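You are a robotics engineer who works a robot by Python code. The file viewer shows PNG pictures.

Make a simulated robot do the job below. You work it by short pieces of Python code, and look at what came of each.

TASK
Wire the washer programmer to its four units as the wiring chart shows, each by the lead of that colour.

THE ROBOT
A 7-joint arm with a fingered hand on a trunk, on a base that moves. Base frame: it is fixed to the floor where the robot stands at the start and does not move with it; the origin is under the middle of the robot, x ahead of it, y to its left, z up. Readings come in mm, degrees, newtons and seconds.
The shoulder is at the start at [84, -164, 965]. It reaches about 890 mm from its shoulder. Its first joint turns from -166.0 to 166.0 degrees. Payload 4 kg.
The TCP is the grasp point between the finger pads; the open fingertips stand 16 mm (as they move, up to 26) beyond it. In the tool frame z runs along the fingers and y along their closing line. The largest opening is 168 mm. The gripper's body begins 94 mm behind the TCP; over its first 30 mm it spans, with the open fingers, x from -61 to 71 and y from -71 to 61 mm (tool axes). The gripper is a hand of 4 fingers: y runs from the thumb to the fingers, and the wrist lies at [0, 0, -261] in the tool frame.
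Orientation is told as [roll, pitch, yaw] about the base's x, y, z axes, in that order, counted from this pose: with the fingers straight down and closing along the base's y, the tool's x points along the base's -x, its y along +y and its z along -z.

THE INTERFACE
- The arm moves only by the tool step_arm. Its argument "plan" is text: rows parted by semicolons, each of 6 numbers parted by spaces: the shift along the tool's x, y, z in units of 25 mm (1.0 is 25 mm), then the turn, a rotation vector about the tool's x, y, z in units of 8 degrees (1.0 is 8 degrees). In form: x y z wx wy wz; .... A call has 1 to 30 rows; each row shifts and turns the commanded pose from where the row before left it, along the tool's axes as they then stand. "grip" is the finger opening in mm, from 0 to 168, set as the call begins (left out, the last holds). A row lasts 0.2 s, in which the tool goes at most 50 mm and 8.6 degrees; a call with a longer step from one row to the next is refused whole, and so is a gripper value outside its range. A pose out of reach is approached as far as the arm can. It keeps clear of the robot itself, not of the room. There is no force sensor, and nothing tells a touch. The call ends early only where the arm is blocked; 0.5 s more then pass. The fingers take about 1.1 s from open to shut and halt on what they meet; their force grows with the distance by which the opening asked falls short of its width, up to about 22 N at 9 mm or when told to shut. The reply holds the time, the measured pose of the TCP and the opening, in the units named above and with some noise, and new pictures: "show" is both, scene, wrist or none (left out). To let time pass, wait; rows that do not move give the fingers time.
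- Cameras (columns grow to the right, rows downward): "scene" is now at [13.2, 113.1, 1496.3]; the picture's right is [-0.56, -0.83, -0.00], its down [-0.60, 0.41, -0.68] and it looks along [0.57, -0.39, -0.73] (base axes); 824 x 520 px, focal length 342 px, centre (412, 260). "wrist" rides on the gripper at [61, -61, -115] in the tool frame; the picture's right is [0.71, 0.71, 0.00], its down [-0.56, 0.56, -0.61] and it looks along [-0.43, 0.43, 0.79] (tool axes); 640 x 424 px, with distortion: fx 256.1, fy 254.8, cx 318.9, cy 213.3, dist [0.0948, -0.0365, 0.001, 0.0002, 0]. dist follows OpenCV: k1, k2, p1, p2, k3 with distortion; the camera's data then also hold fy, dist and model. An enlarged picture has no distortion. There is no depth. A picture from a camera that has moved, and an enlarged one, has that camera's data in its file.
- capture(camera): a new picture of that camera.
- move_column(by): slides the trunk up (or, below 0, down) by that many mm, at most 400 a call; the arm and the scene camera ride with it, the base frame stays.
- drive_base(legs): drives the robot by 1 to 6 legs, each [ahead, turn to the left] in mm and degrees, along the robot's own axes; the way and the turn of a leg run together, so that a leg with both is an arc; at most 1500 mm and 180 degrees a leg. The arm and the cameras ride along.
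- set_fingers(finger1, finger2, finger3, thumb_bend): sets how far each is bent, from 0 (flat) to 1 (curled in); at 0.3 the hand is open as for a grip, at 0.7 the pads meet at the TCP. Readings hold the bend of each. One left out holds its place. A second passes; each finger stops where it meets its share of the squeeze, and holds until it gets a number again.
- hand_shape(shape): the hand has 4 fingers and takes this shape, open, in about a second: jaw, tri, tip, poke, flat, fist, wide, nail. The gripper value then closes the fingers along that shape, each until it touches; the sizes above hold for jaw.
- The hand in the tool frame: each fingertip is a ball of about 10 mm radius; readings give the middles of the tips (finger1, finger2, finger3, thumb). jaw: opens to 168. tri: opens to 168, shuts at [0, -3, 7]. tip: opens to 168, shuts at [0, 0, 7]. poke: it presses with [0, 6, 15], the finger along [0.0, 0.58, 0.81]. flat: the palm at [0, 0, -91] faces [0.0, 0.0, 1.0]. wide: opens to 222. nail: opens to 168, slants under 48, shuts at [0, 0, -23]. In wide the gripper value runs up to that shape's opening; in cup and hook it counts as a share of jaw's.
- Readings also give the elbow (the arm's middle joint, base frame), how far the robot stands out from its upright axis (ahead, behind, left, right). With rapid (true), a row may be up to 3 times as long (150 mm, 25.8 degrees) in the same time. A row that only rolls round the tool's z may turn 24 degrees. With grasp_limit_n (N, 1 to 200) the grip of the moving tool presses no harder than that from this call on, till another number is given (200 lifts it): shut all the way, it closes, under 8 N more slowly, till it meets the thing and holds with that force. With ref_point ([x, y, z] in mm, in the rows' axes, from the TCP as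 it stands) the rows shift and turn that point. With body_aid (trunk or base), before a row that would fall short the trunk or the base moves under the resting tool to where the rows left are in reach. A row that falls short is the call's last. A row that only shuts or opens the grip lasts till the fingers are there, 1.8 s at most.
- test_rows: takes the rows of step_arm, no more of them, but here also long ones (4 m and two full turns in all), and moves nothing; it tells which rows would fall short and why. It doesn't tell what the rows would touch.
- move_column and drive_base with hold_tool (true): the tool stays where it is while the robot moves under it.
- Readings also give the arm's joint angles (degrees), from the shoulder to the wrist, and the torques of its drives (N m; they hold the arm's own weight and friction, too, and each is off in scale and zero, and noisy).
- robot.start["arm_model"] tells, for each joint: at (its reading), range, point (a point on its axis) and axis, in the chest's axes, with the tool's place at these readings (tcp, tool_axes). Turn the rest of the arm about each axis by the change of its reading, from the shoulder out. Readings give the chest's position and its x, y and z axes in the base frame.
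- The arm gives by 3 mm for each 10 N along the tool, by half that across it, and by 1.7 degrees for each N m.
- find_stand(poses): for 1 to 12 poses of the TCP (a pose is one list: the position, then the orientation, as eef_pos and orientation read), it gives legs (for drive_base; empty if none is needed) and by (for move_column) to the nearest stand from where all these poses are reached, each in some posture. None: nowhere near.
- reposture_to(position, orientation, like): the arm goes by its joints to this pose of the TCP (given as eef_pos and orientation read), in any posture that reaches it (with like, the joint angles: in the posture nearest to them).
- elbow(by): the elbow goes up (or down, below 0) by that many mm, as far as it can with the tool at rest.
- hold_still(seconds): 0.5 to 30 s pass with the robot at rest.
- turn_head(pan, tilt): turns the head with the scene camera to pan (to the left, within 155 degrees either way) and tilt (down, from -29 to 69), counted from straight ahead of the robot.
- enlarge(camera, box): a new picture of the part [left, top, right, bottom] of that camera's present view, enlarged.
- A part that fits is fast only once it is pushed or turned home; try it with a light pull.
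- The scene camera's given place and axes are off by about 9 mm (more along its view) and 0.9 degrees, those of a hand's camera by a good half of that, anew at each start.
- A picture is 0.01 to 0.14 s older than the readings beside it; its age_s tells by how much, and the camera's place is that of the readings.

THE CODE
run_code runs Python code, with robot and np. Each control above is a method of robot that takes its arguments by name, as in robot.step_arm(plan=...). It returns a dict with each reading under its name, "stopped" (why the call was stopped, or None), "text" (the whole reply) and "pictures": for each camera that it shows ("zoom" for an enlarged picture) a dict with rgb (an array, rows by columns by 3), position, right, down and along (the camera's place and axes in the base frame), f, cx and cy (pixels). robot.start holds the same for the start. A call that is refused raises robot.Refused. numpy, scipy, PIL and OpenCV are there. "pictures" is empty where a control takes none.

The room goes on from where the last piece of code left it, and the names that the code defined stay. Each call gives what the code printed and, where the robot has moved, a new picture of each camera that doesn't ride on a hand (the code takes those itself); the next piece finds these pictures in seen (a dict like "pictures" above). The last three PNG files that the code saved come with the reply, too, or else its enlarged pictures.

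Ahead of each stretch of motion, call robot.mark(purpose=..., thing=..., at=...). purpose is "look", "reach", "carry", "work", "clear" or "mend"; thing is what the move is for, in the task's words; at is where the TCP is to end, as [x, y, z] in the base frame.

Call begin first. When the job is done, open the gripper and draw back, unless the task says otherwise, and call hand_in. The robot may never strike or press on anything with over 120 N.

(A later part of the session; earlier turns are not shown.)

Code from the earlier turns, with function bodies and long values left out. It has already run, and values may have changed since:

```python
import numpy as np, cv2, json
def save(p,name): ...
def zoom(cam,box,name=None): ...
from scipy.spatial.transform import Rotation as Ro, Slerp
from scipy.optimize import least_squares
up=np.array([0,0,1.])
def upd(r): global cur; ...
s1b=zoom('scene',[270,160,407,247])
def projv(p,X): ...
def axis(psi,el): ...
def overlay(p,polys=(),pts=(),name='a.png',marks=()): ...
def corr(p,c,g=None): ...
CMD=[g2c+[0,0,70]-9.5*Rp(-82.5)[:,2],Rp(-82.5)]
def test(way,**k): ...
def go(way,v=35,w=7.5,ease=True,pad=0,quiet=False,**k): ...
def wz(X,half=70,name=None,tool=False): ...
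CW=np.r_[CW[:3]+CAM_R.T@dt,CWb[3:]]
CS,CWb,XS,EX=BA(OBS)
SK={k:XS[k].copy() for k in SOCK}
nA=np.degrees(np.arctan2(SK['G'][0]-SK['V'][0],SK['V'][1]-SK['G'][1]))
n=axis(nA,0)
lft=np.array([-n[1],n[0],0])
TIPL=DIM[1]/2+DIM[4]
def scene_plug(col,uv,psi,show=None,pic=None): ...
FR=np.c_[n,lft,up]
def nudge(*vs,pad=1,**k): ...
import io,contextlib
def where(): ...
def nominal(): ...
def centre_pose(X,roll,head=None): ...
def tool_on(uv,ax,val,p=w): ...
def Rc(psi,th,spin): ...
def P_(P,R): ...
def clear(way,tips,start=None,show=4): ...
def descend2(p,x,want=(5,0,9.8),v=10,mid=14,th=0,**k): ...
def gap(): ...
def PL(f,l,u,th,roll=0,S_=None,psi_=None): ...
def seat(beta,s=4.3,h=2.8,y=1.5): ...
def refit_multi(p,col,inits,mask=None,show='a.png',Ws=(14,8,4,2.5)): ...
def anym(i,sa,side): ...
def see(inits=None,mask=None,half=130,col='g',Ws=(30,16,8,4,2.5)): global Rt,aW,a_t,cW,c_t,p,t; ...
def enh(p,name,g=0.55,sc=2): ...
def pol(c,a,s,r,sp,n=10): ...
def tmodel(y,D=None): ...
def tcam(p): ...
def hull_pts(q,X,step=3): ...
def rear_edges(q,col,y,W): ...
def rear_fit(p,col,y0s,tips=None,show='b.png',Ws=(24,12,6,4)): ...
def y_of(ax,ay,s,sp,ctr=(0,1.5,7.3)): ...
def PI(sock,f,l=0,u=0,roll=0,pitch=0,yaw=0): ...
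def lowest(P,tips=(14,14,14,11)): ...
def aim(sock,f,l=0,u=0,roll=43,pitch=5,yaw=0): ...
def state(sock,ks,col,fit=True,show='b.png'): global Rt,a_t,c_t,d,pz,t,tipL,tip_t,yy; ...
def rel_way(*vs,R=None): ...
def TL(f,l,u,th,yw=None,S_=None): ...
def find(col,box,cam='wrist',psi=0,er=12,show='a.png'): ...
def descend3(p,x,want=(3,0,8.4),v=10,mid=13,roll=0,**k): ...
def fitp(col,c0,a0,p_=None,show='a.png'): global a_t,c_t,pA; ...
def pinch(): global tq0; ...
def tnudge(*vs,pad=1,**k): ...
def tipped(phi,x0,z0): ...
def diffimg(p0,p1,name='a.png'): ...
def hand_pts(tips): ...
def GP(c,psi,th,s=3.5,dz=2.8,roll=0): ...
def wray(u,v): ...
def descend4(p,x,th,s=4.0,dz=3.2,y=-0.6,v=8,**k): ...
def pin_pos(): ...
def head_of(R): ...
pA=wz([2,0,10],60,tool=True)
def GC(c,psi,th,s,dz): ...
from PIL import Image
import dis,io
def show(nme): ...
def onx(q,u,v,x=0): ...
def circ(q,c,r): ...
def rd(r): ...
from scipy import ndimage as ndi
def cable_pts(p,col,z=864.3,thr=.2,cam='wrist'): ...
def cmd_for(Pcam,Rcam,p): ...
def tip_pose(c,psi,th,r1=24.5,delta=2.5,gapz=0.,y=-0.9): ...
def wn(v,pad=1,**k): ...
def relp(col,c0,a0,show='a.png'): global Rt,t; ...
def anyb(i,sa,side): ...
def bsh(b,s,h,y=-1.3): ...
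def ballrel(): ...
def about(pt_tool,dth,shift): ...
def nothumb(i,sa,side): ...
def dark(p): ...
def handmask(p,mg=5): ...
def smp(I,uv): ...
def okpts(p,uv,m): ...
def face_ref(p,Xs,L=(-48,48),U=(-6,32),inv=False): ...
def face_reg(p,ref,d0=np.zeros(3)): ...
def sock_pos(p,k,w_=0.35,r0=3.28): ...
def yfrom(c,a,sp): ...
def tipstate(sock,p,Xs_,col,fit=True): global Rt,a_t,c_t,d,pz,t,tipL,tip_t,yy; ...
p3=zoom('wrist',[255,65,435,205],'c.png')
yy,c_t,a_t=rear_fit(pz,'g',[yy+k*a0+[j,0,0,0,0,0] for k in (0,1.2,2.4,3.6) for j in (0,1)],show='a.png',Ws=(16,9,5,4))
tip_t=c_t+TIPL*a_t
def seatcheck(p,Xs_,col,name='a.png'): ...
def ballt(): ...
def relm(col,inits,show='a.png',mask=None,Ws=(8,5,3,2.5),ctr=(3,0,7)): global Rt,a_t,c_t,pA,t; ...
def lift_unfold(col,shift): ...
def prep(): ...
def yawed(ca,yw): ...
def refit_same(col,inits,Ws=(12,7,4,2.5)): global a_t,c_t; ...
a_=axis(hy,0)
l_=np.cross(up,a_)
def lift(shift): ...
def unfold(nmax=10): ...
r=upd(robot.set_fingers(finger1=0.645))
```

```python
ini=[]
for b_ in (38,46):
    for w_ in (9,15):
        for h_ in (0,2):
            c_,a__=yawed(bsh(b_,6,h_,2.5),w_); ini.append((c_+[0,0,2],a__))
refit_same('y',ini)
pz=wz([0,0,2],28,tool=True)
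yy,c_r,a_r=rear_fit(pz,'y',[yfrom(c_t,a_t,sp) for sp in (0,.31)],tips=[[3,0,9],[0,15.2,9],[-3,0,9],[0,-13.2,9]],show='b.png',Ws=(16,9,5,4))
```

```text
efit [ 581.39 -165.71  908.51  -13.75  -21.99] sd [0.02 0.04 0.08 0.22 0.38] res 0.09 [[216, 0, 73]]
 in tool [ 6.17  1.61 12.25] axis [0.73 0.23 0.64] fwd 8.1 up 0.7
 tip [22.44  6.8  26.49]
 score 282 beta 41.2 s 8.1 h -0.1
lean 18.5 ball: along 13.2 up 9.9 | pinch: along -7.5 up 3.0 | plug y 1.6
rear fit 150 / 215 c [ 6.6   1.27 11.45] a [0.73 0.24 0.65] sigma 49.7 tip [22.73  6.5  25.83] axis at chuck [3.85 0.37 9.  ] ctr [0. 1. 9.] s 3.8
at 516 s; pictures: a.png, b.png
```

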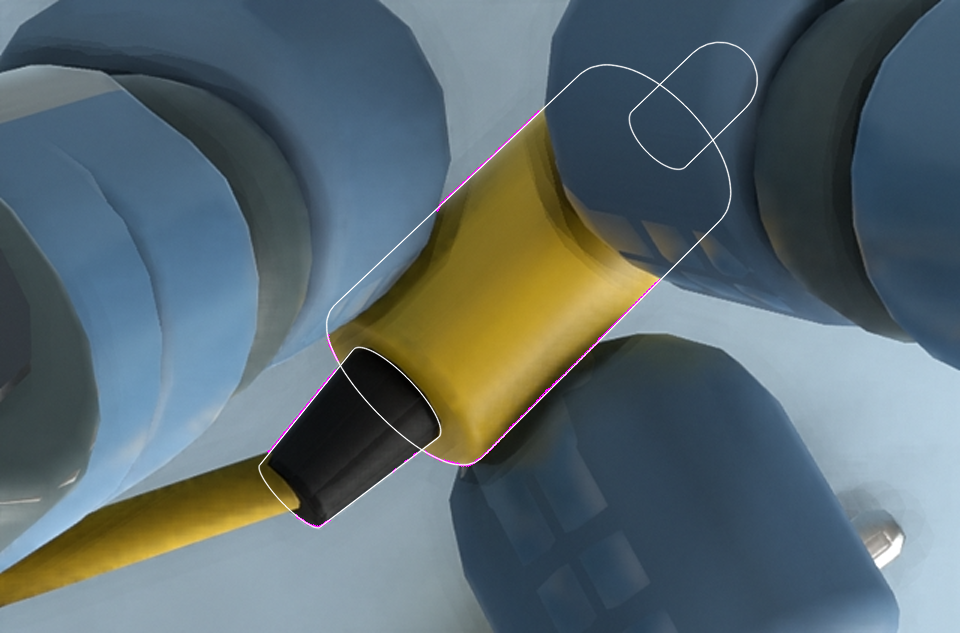

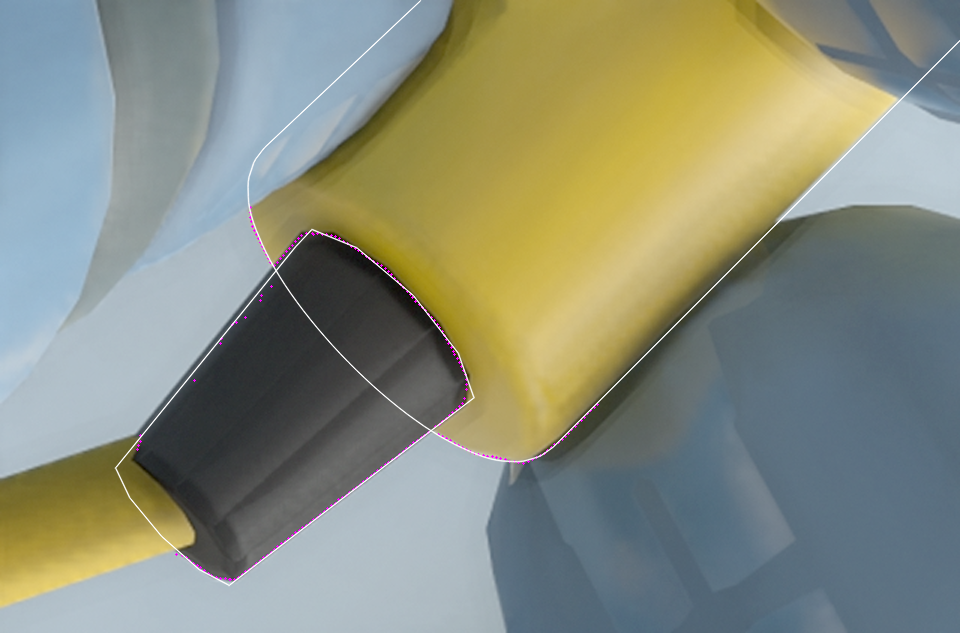

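```python
for i in range(4):
    r=upd(robot.set_fingers(finger3=0.45)); rd(r)
    if gap()<27.5 or r['fingertips'][3][2]>15 or r['fingertips'][2][2]>1.5: break
w=zoom('wrist',[200,120,440,380],'b.png')
relm('y',[(c_t,a_t),(c_t+[0,1,1],a_t+[0,.08,0]),(c_t+[0,2,2],a_t+[0,.15,0])],Ws=(12,7,4,2.5))
```

```text
516.6 fingers [0.64, 0.68, 0.59, 0.7] [[22.0, 0.1, 5.6], [0.4, 15.2, 5.9], [-37.2, -0.5, -7.5], [0.1, -13.2, 12.2]] 11.7
517.5 fingers [0.64, 0.68, 0.56, 0.7] [[22.0, 0.1, 5.6], [0.4, 15.2, 5.9], [-42.5, -0.7, -2.0], [-0.2, -14.1, 13.3]] 11.8
518.5 fingers [0.64, 0.68, 0.53, 0.7] [[22.0, 0.1, 5.6], [0.4, 15.2, 5.9], [-47.1, 0.0, 0.0], [-0.2, -14.1, 13.3]] 11.7
519.4 fingers [0.64, 0.68, 0.51, 0.7] [[22.0, 0.1, 5.6], [0.4, 15.2, 5.9], [-50.8, 0.3, 1.1], [-0.2, -14.1, 13.3]] 11.7
efit [ 581.45 -165.8   908.32  -14.48  -17.84] sd [0.02 0.04 0.1  0.25 0.47] res 0.14 [[203, 0, 73]]
 in tool [ 6.16  1.7  12.44] axis [0.77 0.25 0.58] fwd 8.2 up 0.5
 tip [23.34  7.29 25.4 ]
 score 259 beta 37.0 s 8.2 h 0.6
 world c [ 581.45 -165.8   908.32] elev -17.8 hd -14.5 f1 [22.0, 0.1, 5.6]
at 519 s; pictures: scene, b.png, a.png
```

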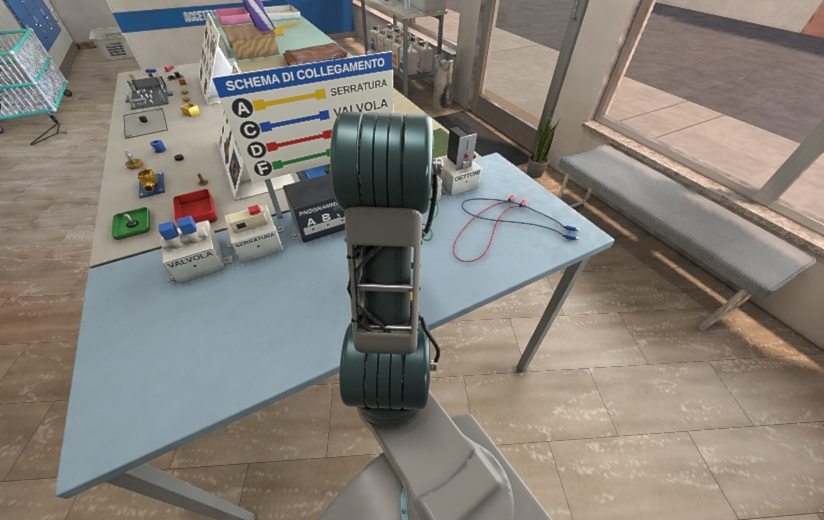

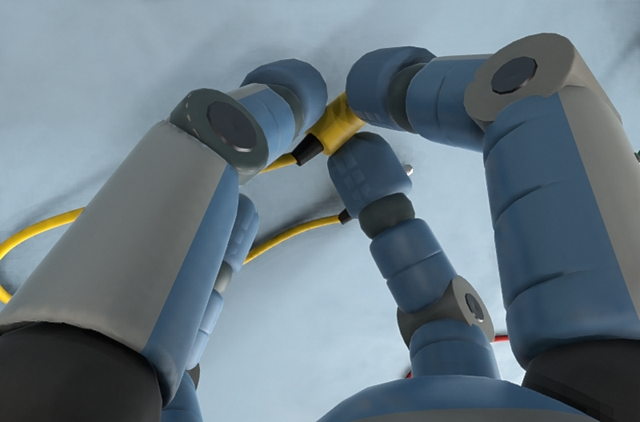

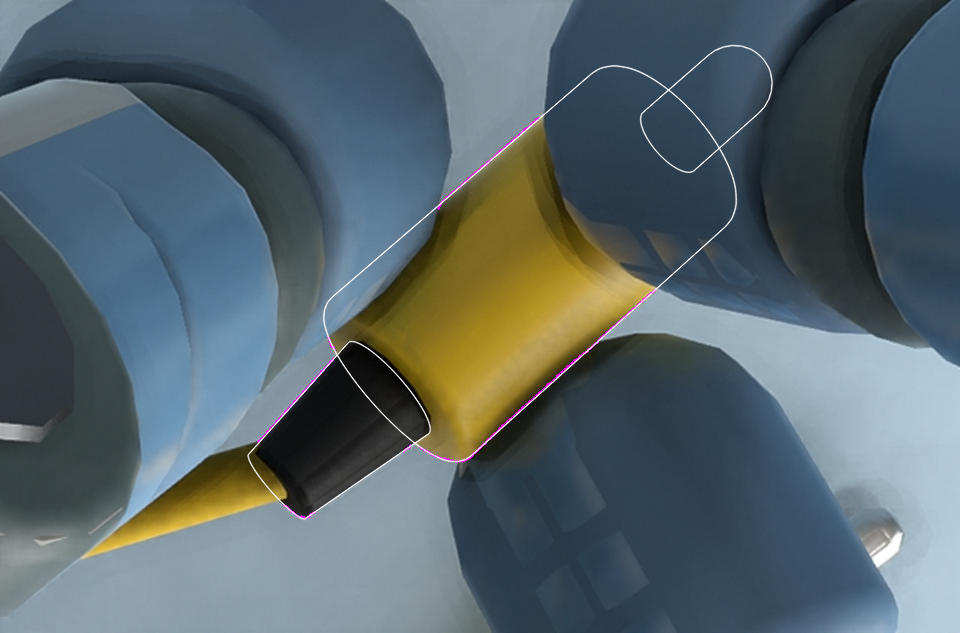

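```python
r=upd(robot.set_fingers(finger3=0.50)); rd(r)
for i in range(4):
    r=upd(robot.set_fingers(finger3=0.61)); rd(r)
    if gap()<27.5 or r['fingertips'][2][0]>-31: break
w=zoom('wrist',[230,140,410,330],'b.png')
relm('y',[(c_t,a_t),(c_t+[0,1,1],a_t+[0,.05,0])],Ws=(12,7,4,2.5))
```

```text
520.3 fingers [0.64, 0.68, 0.52, 0.7] [[22.0, 0.1, 5.6], [0.4, 15.2, 5.9], [-47.1, -0.7, 4.2], [-0.2, -14.1, 13.3]] 11.7
521.2 fingers [0.64, 0.68, 0.55, 0.7] [[22.0, 0.1, 5.6], [0.4, 15.2, 5.9], [-41.5, 0.4, 5.5], [-0.2, -14.1, 13.3]] 11.7
522.1 fingers [0.64, 0.68, 0.58, 0.7] [[22.0, 0.1, 5.6], [0.4, 15.2, 5.9], [-34.1, -0.4, 7.2], [-0.2, -14.1, 13.3]] 11.7
523.0 fingers [0.64, 0.68, 0.61, 0.7] [[22.0, 0.1, 5.6], [0.4, 15.2, 5.9], [-29.5, -0.2, 7.4], [-0.2, -14.1, 13.3]] 11.7
efit [ 581.43 -165.81  908.3   -14.48  -17.84] sd [0.02 0.04 0.1  0.25 0.47] res 0.15 [[203, 0, 68]]
 in tool [ 6.15  1.71 12.46] axis [0.77 0.25 0.58] fwd 8.2 up 0.5
 tip [23.33  7.3  25.42]
 score 256 beta 37.0 s 8.2 h 0.7
 world c [ 581.43 -165.81  908.3 ] elev -17.8 hd -14.5 f1 [22.0, 0.1, 5.6]
at 523 s; pictures: scene, b.png, a.png
```

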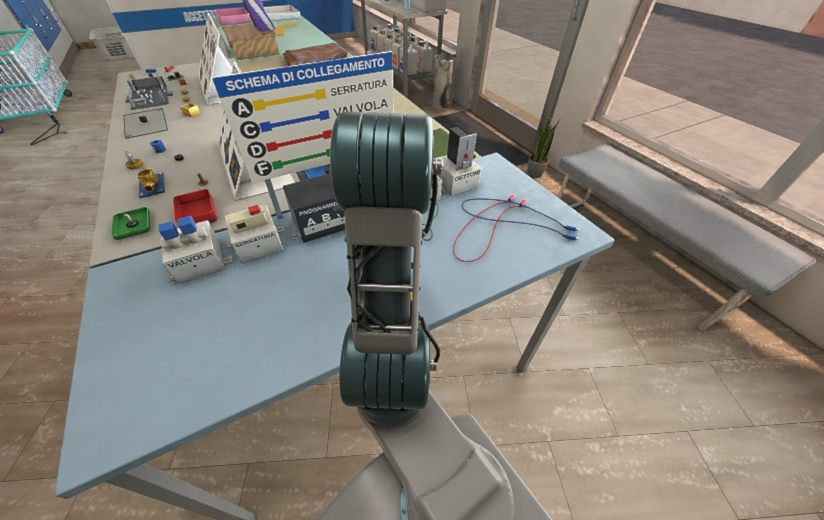

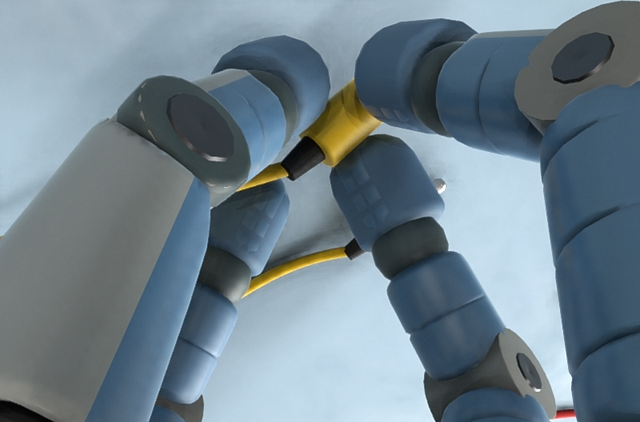

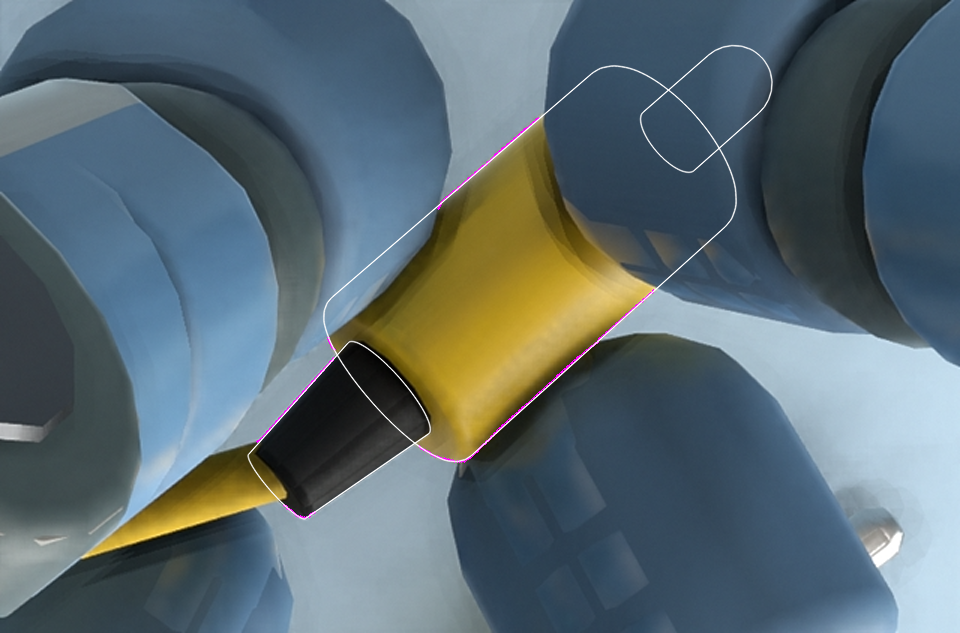

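```python
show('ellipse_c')
def pinch_frame():
    T_=np.array(cur['fingertips']); e=T_[1]-T_[3]; e[0]=0; e/=np.linalg.norm(e); ctr=(T_[1]+T_[3])/2; ctr[0]=0; return ctr,e
def PJ(Xs_,f,l=0,u=0,pitch=0,yaw=0,roll=0):
    """hand pose with the pin's tip at (f,l,u) from Xs_, pinch line level (pitch>0: nose down)"""
    aw=axis(nA+yaw,-pitch); rt=np.cross(aw,up); rt/=np.linalg.norm(rt); rt=Ro.from_rotvec(aw*np.radians(roll)).apply(rt)
    ctr,e=pinch_frame(); e=e-a_t*(e@a_t); e/=np.linalg.norm(e)
    R=np.c_[aw,rt,np.cross(aw,rt)]@np.c_[a_t,e,np.cross(a_t,e)].T
    return (Xs_+FR@[f,l,u]-R@tip_t,R)
pz=wz([0,0,3],28,tool=True); PRI=0.0
yy,c_r,a_r=rear_fit(pz,'y',[yfrom(c_t,a_t,sp) for sp in (0,.15,.31,.47)],show='b.png',Ws=(12,7,5,4)); PRI=1.5
tip_t=c_t+TIPL*a_t; ctr,e=pinch_frame(); print('off centre',(c_t-ctr)@e,(c_r-ctr)@e,'a.e',a_t@e,a_r@e)
T=PJ(SK['A'],-22,0,2,pitch=-6); print(T[0],'lean',np.degrees(np.arccos(-T[1][2,2])),'tool y',T[1][:,1])
way=[(0.5*(CMD[0]+T[0])+[0,0,6],Slerp([0,1],Ro.from_matrix([CMD[1],T[1]]))(0.5).as_matrix()),T]
test(way+[PJ(SK['A'],8,0,0,pitch=-6)],v=18); clear(way,[22,15,29,13]); clear([PJ(SK['A'],3.5,0,0,pitch=-6)],[22,15,29,13],start=T)
```

```text
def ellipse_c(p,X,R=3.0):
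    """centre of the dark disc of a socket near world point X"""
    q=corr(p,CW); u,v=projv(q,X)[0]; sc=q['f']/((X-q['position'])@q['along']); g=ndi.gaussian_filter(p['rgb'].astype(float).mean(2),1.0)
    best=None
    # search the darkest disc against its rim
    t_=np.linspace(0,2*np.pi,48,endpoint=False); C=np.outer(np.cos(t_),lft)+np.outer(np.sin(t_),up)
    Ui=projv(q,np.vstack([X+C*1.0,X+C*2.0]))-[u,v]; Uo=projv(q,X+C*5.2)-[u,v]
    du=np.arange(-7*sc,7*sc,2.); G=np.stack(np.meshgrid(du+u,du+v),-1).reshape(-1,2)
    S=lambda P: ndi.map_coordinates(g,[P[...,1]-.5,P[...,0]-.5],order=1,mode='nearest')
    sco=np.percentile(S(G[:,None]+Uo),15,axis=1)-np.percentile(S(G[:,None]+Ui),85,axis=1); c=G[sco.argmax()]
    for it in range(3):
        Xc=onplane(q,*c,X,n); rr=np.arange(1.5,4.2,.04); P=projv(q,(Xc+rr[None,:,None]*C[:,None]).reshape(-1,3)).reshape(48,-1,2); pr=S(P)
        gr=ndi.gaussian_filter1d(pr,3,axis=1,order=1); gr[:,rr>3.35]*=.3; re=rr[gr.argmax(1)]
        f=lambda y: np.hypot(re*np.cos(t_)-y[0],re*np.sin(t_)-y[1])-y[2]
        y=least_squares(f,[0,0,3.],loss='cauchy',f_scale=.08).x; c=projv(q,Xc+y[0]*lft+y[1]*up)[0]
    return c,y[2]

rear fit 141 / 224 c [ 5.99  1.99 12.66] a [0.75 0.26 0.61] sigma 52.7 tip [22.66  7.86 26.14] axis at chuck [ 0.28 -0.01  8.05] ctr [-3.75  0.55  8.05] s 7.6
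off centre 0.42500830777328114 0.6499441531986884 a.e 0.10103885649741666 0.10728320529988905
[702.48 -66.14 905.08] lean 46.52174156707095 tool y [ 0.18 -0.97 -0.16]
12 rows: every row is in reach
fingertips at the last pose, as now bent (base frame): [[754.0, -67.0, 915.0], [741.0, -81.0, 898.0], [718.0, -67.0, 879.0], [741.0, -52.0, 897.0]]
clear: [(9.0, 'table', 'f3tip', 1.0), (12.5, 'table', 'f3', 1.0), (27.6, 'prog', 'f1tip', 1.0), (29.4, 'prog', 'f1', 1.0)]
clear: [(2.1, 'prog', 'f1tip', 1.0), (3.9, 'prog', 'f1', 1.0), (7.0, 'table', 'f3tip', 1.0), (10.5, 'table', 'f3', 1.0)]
at 523 s; pictures: scene, b.png
```

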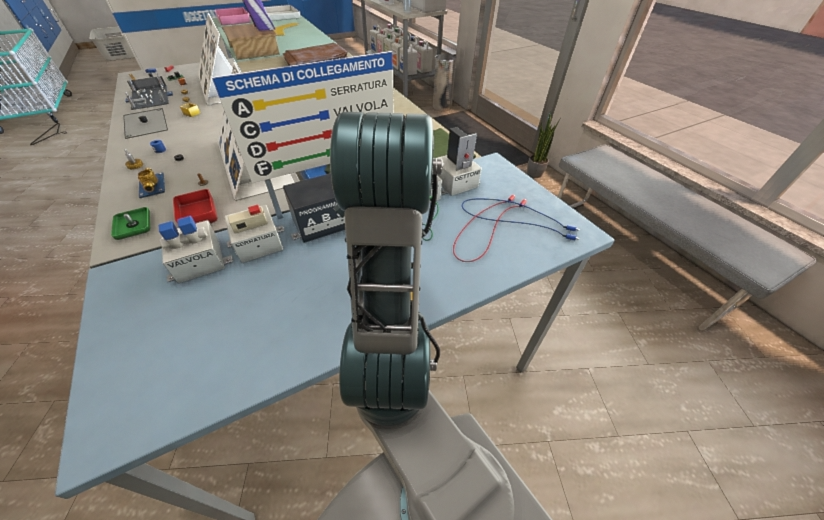

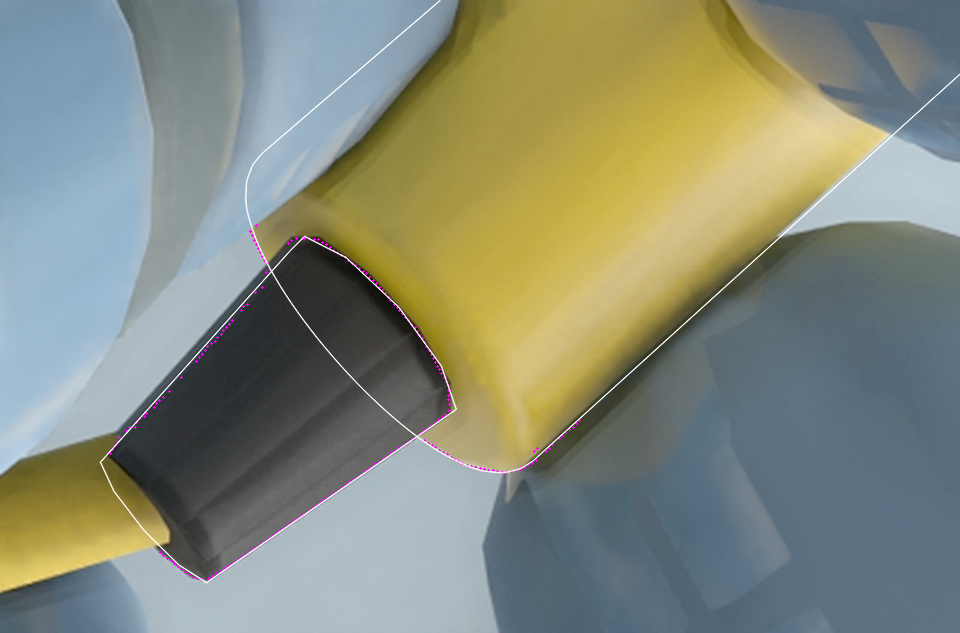

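```python
c_t=(c_t+c_r)/2; a_t=(a_t+a_r)/2; a_t/=np.linalg.norm(a_t); tip_t=c_t+TIPL*a_t
T=PJ(SK['A'],-22,0,2,pitch=-8)
way=[(0.5*(CMD[0]+T[0])+[0,0,6],Slerp([0,1],Ro.from_matrix([CMD[1],T[1]]))(0.5).as_matrix()),T]
r=go(way,v=15,w=5,pad=1); rd(r)
w=robot.capture(camera='wrist')['pictures']['wrist']; save(w,'w.png')
def plugfit(col,show='a.png',extra=()):
    """plug in the tool frame from its sides and from its tail"""
    global c_t,a_t,tip_t,yy,pz,pA,PRI
    pA=wz([3,0,7],55,tool=True)
    with contextlib.redirect_stdout(io.StringIO()):
        c1,a1=refit_multi(pA,col,[(c_t,a_t)]+list(extra),mask=anyb,show=None,Ws=(12,7,4,2.5))
    pz=wz([0,0,2],28,tool=True); PRI=0.0
    with contextlib.redirect_stdout(io.StringIO()):
        yy,c2,a2=rear_fit(pz,col,[yfrom(c1,a1,sp) for sp in (yy[5],yy[5]+.2,yy[5]-.2)],show=show,Ws=(10,7,5,4))
    PRI=1.5
    t1,t2=c1+TIPL*a1,c2+TIPL*a2; print('sides: c',c1,'a',a1,'tip',t1,'\ntail : c',c2,'a',a2,'tip',t2)
    c_t=(c1+c2)/2; a_t=(a1+a2)/2; a_t/=np.linalg.norm(a_t); tip_t=c_t+TIPL*a_t
    ctr,e=pinch_frame(); v=c_t-ctr; hh=np.cross(a_t,e); hh/=np.linalg.norm(hh)
    print('beta %.1f s %.1f h %.1f off %.1f a.e %.2f'%(np.degrees(np.arctan2(a_t[2],a_t[0])),v@a_t,v@hh,(v-(v@a_t)*a_t)@e,a_t@e))
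plugfit('y')
```

```text
t 526.2 err [ 2.08 -1.24  1.23] [ 0.1   0.38 -0.16] q [-2.1, 35.7, 29.9, 122.7, -36.6, -6.6, 57.2] 
 bend [0.64, 0.68, 0.61, 0.7] tips [0.4, 15.2, 5.9] [0.3, -12.4, 12.6] chest z 1089.9
526.2 fingers [0.64, 0.68, 0.61, 0.7] [[22.0, 0.1, 5.6], [0.4, 15.2, 5.9], [-29.5, -0.2, 7.4], [0.3, -12.4, 12.6]] 11.7
sides: c [ 6.2   1.47 12.27] a [0.75 0.25 0.61] tip [22.97  6.99 25.78] 
tail : c [ 5.33  2.78 13.98] a [0.75 0.26 0.61] tip [21.89  8.65 27.59]
beta 39.1 s 6.9 h -0.8 off -0.9 a.e 0.11
at 526 s; pictures: scene, w.png, a.png
```

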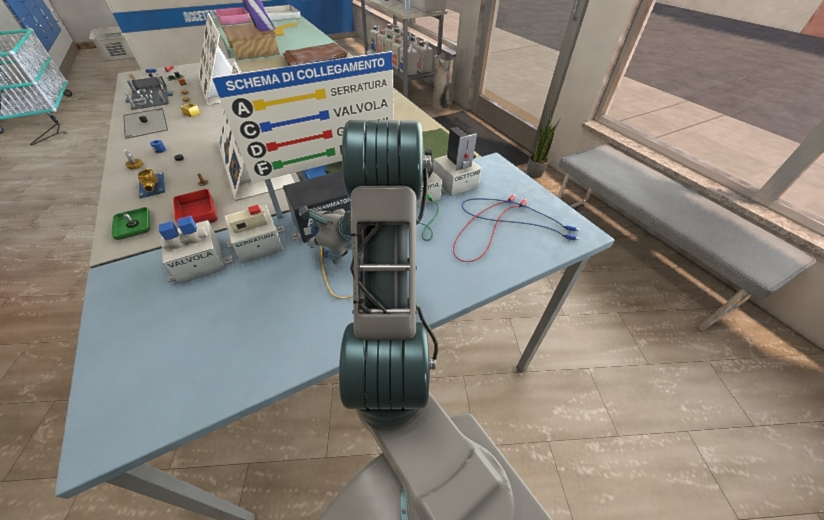

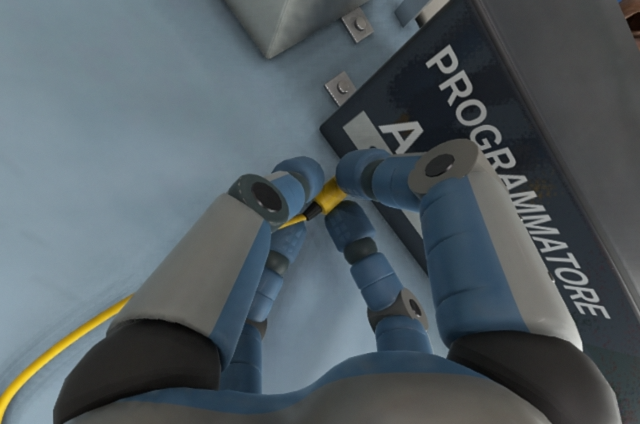

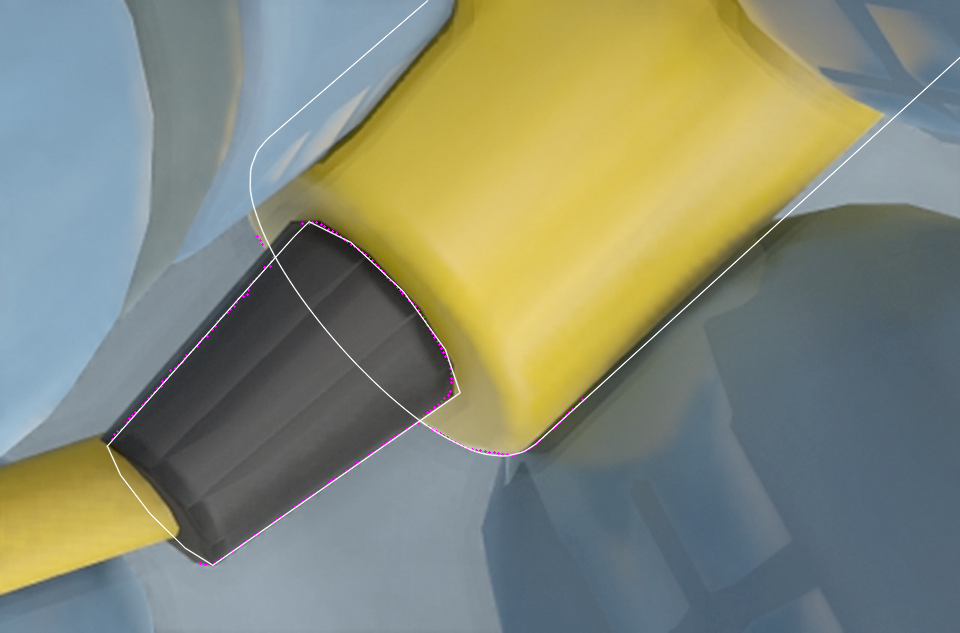

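```python
c_t=np.array([6.05,1.7,12.5]); a_t=np.array([0.752,0.252,0.609]); a_t/=np.linalg.norm(a_t); tip_t=c_t+TIPL*a_t
pS=wz(SK['A'],54); q=corr(pS,CW); th_=np.linspace(0,2*np.pi,40); overlay(q,[SK['A']+3.28*(np.outer(np.cos(th_),lft)+np.outer(np.sin(th_),up))],name='a.png')
pR=zoom('wrist',[315,40,515,175],'b.png')
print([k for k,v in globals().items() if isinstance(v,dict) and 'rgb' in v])
```

```text
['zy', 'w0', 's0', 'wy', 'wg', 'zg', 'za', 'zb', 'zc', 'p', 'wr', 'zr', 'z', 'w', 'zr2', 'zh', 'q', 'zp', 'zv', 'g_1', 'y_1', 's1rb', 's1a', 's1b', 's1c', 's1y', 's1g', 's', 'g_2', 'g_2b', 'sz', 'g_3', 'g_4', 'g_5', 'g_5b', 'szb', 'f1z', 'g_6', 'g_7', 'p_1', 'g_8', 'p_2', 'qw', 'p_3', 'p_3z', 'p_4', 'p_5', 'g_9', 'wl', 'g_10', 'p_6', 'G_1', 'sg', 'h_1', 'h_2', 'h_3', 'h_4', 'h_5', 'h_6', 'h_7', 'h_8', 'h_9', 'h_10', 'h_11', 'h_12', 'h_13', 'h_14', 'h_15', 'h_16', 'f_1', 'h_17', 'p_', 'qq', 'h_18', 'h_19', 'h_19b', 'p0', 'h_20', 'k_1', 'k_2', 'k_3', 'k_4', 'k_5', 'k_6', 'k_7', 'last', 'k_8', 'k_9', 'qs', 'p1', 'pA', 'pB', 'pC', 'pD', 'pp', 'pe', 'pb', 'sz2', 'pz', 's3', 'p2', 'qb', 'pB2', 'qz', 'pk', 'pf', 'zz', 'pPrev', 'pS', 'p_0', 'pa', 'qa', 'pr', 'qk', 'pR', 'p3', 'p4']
at 526 s; pictures: a.png, b.png
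```

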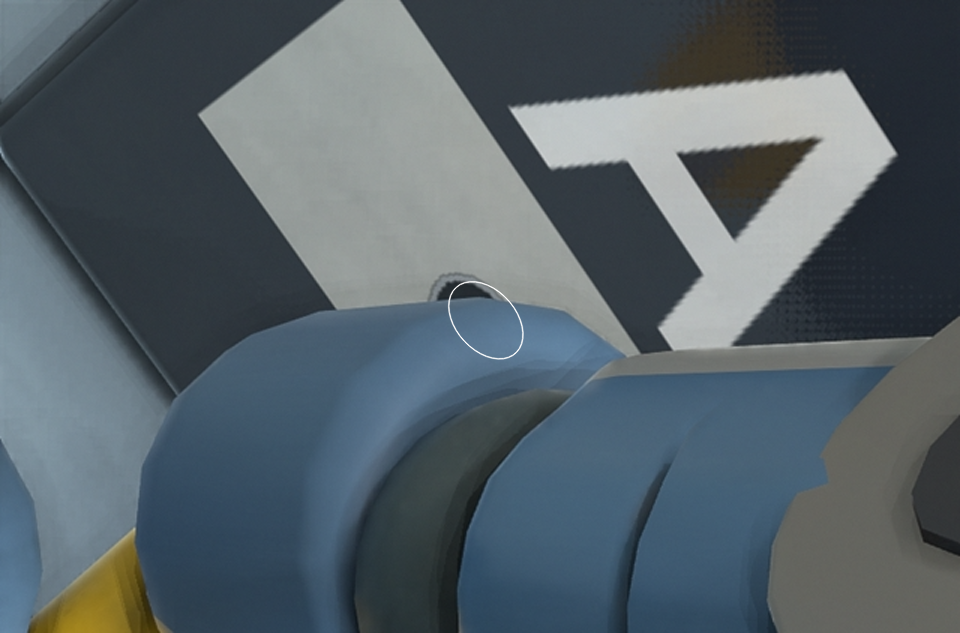

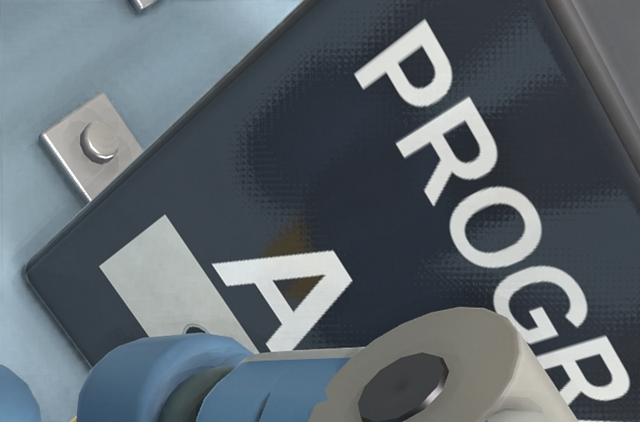

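```python
cands=[]
for k,v in list(globals().items()):
    if isinstance(v,dict) and 'rgb' in v and 'position' in v and k not in('q','qq','qa','qb','qk','qs','qz','qw'):
        try:
            sc_=v['position'][2]>1400; q=corr(v,CS if sc_ else CW)
            if v.get('dist') is not None and np.any(v.get('dist')): continue
            X=np.array([SK['A']+FR@[0,25,-10],SK['A']+FR@[0,25,55],SK['B']+FR@[0,-5,0]]); dep=(X-q['position'])@q['along']; uv=projv(q,X); H_,W_=v['rgb'].shape[:2]
            if dep.min()>0 and (uv[:,0]>0).all() and (uv[:,0]<W_).all() and (uv[:,1]>0).all() and (uv[:,1]<H_).all(): cands.append((round(q['f']/dep.mean(),2),k,sc_))
        except Exception as e: pass
cands.sort(reverse=True); print(cands)
def rectify(v,sc_,X0,L=(45,-255),U=(82,-42),res=3):
    q=corr(v,CS if sc_ else CW); l,u=np.meshgrid(np.arange(L[0],L[1],-1/res),np.arange(U[0],U[1],-1/res)); uv=projv(q,X0+np.c_[np.zeros(l.size),l.ravel(),u.ravel()]@FR.T)
    return np.stack([ndi.map_coordinates(v['rgb'][...,i].astype(float),[uv[:,1]-.5,uv[:,0]-.5],order=1) for i in range(3)],-1).reshape(*l.shape,3).astype(np.uint8)
ims=[rectify(globals()[k],sc_,SK['A']) for _,k,sc_ in cands[:4]]
Image.fromarray(np.vstack(ims)).save('a.png')
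```

```text
[(np.float64(2.21), 's1b', np.True_), (np.float64(1.67), 'zb', np.True_), (np.float64(0.39), 's0', np.True_)]
at 526 s; pictures: a.png
```

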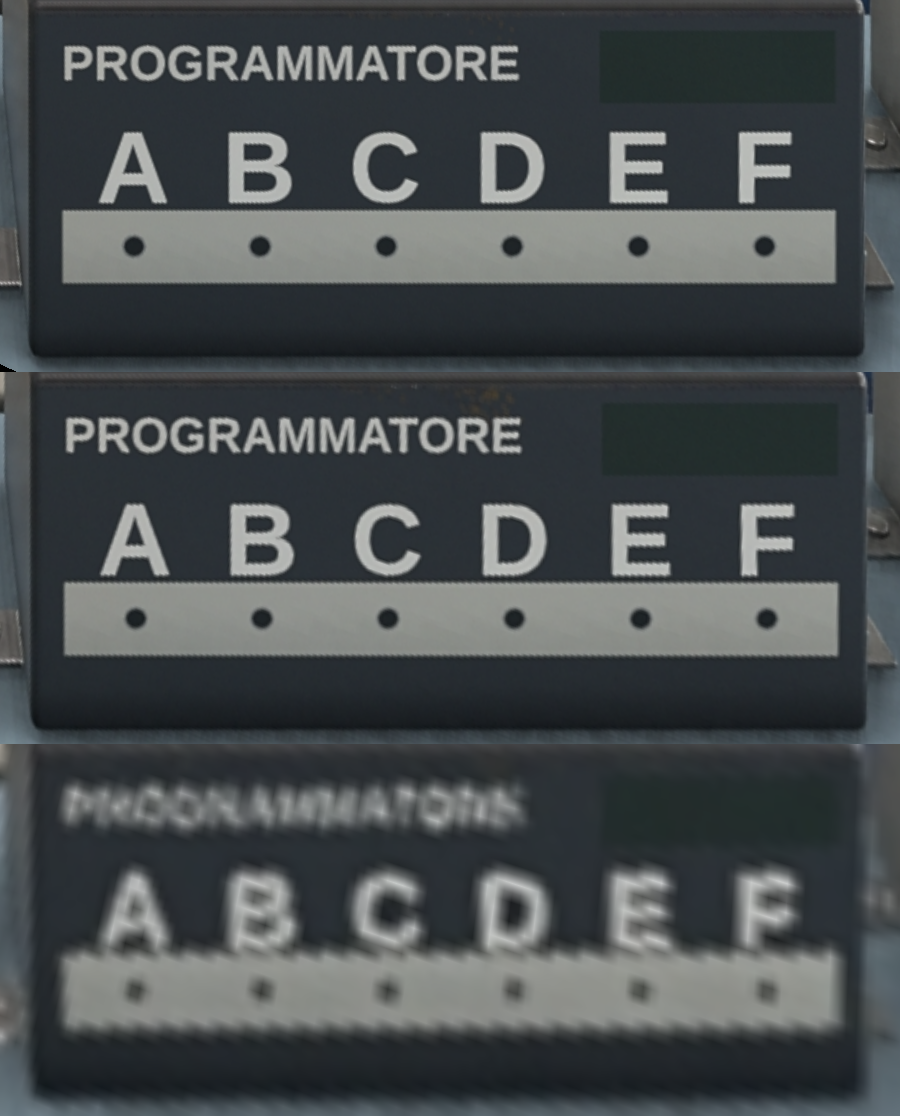

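```python
def norm_img(g,ppm):
    k=int(14*ppm)|1; hi=ndi.uniform_filter(ndi.maximum_filter(g,k),k//3|1); lo=ndi.uniform_filter(ndi.minimum_filter(g,k),k//3|1)
    return np.clip((g-lo)/np.maximum(hi-lo,35),0,1),hi-lo
SM=(1.6,0.7,0.3)
def make_map(v,sock,L,U,res=4):
    im=rectify(v,True,SK[sock],(L[1],L[0]),(U[1],U[0]),res); g=im.astype(float).mean(2); B,con=norm_img(g,res)
    ll=L[1]-np.arange(g.shape[1])/res; uu=U[1]-np.arange(g.shape[0])/res; Lg,Ug=np.meshgrid(ll,uu)
    c=np.zeros(2)
    for it in range(3):
        m=np.hypot(Lg-c[0],Ug-c[1])<6; w_=np.clip(np.percentile(g[m],70)-15-g,0,None)*m; c=np.array([(w_*Lg).sum(),(w_*Ug).sum()])/w_.sum()
    k=(ndi.gaussian_gradient_magnitude(B,0.9*res)*res>0.06)&(con>50); k[:6]=k[-6:]=False; k[:,:6]=k[:,-6:]=False; k[1::2]=False; k[:,1::2]=False
    G=np.c_[np.zeros(k.sum()),Lg[k]-c[0],Ug[k]-c[1]]@FR.T; print('map',sock,'socket at',c,'points',k.sum())
    return dict(G=G,V=[ndi.gaussian_filter(B,max(s*res-1,.3))[k] for s in SM],im=im,c=c)
def map_reg(p,M,X0,name=None,pri=3):
    q=corr(p,CW); ppm=q['f']/((X0-q['position'])@q['along']); B,_=norm_img(p['rgb'].astype(float).mean(2),ppm); m=handmask(p,6); x=np.zeros(6)
    W=lambda x,G: projv(q,X0+x[:3]+Ro.from_rotvec(np.radians(x[3:])).apply(G))
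    for j,s in enumerate(SM):
        I=ndi.gaussian_filter(B,max(s,0.45)*ppm*.85); k=okpts(p,W(x,M['G']),m); G=M['G'][k]; V=M['V'][j][k]
        f=lambda x: np.r_[(smp(I,W(x,G))-V)*(400/len(G))**.5/.12,x[:3]/pri,x[3:]/.5]
        x=least_squares(f,x,loss='soft_l1',x_scale=[1,1,1,.3,.3,.3],max_nfev=30).x
    cc=np.corrcoef(smp(I,W(x,G)),V)[0,1]; print('map reg n',len(G),'corr %.3f'%cc,'d',FR.T@x[:3],'rot',x[3:])
    if name:
        th_=np.linspace(0,2*np.pi,40); overlay(q,[X0+x[:3]+3.28*(np.outer(np.cos(th_),lft)+np.outer(np.sin(th_),up))],[W(x,G)[np.abs(V-.5)<.12]],name)
    return X0+x[:3],cc
MAP={}
for k_,L_ in (('A',(-70,28)),('C',(-70,70)),('D',(-70,70))): MAP[k_]=make_map(s1b,k_,L_,(-18,70))
Xs,cc=map_reg(pR,MAP['A'],SK['A'],'a.png'); tipstate('A',pR,Xs,'y',fit=False)
```

```text
map A socket at [ 0.49 -0.  ] points 11805
map C socket at [ 0.51 -0.01] points 16102
map D socket at [ 0.53 -0.01] points 13954
map reg n 4300 corr 0.989 d [-1.81  0.77  1.24] rot [ 0.53 -0.07 -0.02]
PIN TIP rel A [-19.42  -1.53   2.68] yaw 0.3 nose-down -6.9  hand [-54.63  -4.33   3.98]
at 526 s; pictures: a.png
```

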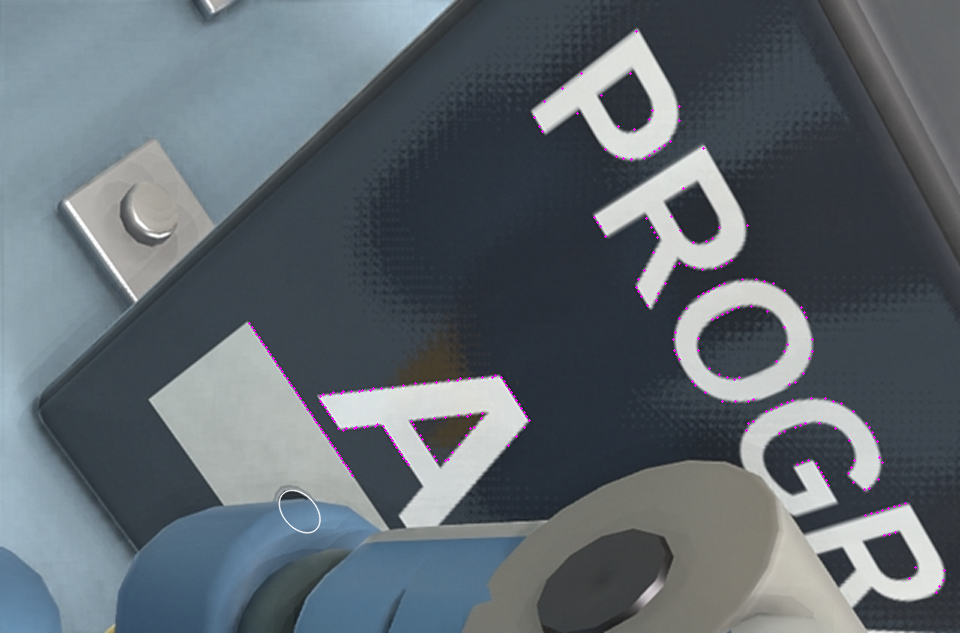

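```python
def facezoom(Xs_,name=None,half=100,off=(0,10,28)):
    return wz(Xs_+FR@np.array(off,float),half,name)
def look_sock(sock,col,name=None):
    global Xs,cc,p3
    p3=facezoom(Xs); Xs,cc=map_reg(p3,MAP[sock],Xs,name); tipstate(sock,p3,Xs,col,fit=False)
tq0=np.array(cur['joint torques'])
mv=np.array([-3.5,0,0])-tipL
robot.mark(purpose='work',thing='yellow plug into socket A',at=[float(v) for v in CMD[0]+FR@(mv+[14,0,0])])
r=nudge(mv*[.4,.8,.8],mv*[.4,.2,.2],mv*[.2,0,0],pad=1)
look_sock('A','y','b.png')
if cc>0.9 and np.abs(tipL[1:]).max()<3.5 and tipL[0]<0:
    tq0=np.array(cur['joint torques']); g=-tipL[0]
    r=nudge([g*.4,-tipL[1],-tipL[2]],[g*.6,0,0],[2,0,0],[2,0,0],[1.5,0,0],pad=1); rd(r)
    relm('y',[(c_t,a_t),(c_t-a_t,a_t)],Ws=(12,7,4,2.5)); tip_t=c_t+TIPL*a_t
    look_sock('A','y','b.png')
```

```text
t 527.3 None err [2.04 0.68 2.02] tips [0.4, 15.2, 5.9] [0.3, -12.4, 12.6] dq [-0.13 -0.03 -0.92 -0.1   0.18  0.02  0.03]
map reg n 2403 corr 0.978 d [ 1.12 -0.15 -0.2 ] rot [ 0.29  0.02 -0.02]
PIN TIP rel A [-3.82  0.09 -0.42] yaw 0.4 nose-down -6.8  hand [-39.03  -2.8    0.91]
t 528.5 None err [-0.46  0.83  0.4 ] tips [0.0, 14.4, 6.3] [0.3, -14.4, 12.7] dq [-0.07 -0.64 -0.67 -1.86 -0.38 -0.65 -0.02]
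528.5 fingers [0.64, 0.68, 0.61, 0.7] [[22.0, 0.1, 5.6], [0.0, 14.4, 6.3], [-29.5, -0.2, 7.4], [0.3, -14.4, 12.7]] 11.8
efit [740.57 -66.49 900.04  -6.51   4.19] sd [0.06 0.03 0.15 0.11 0.61] res 0.15 [[208, 0, 117]]
 in tool [ 5.59  0.97 11.29] axis [0.72 0.28 0.63] fwd 7.0 up 0.9
 tip [21.6   7.25 25.38]
 score 254 beta 41.4 s 7.0 h -0.5
 world c [740.57 -66.49 900.04] elev 4.2 hd -6.5 f1 [22.0, 0.1, 5.6]
map reg n 1772 corr 0.964 d [ 1.57 -0.45 -0.17] rot [ 0.47  0.05 -0.02]
PIN TIP rel A [ 2.14  0.13 -0.11] yaw -1.0 nose-down -4.2  hand [-31.82  -2.5    1.68]
at 529 s; pictures: scene, a.png, b.png
```

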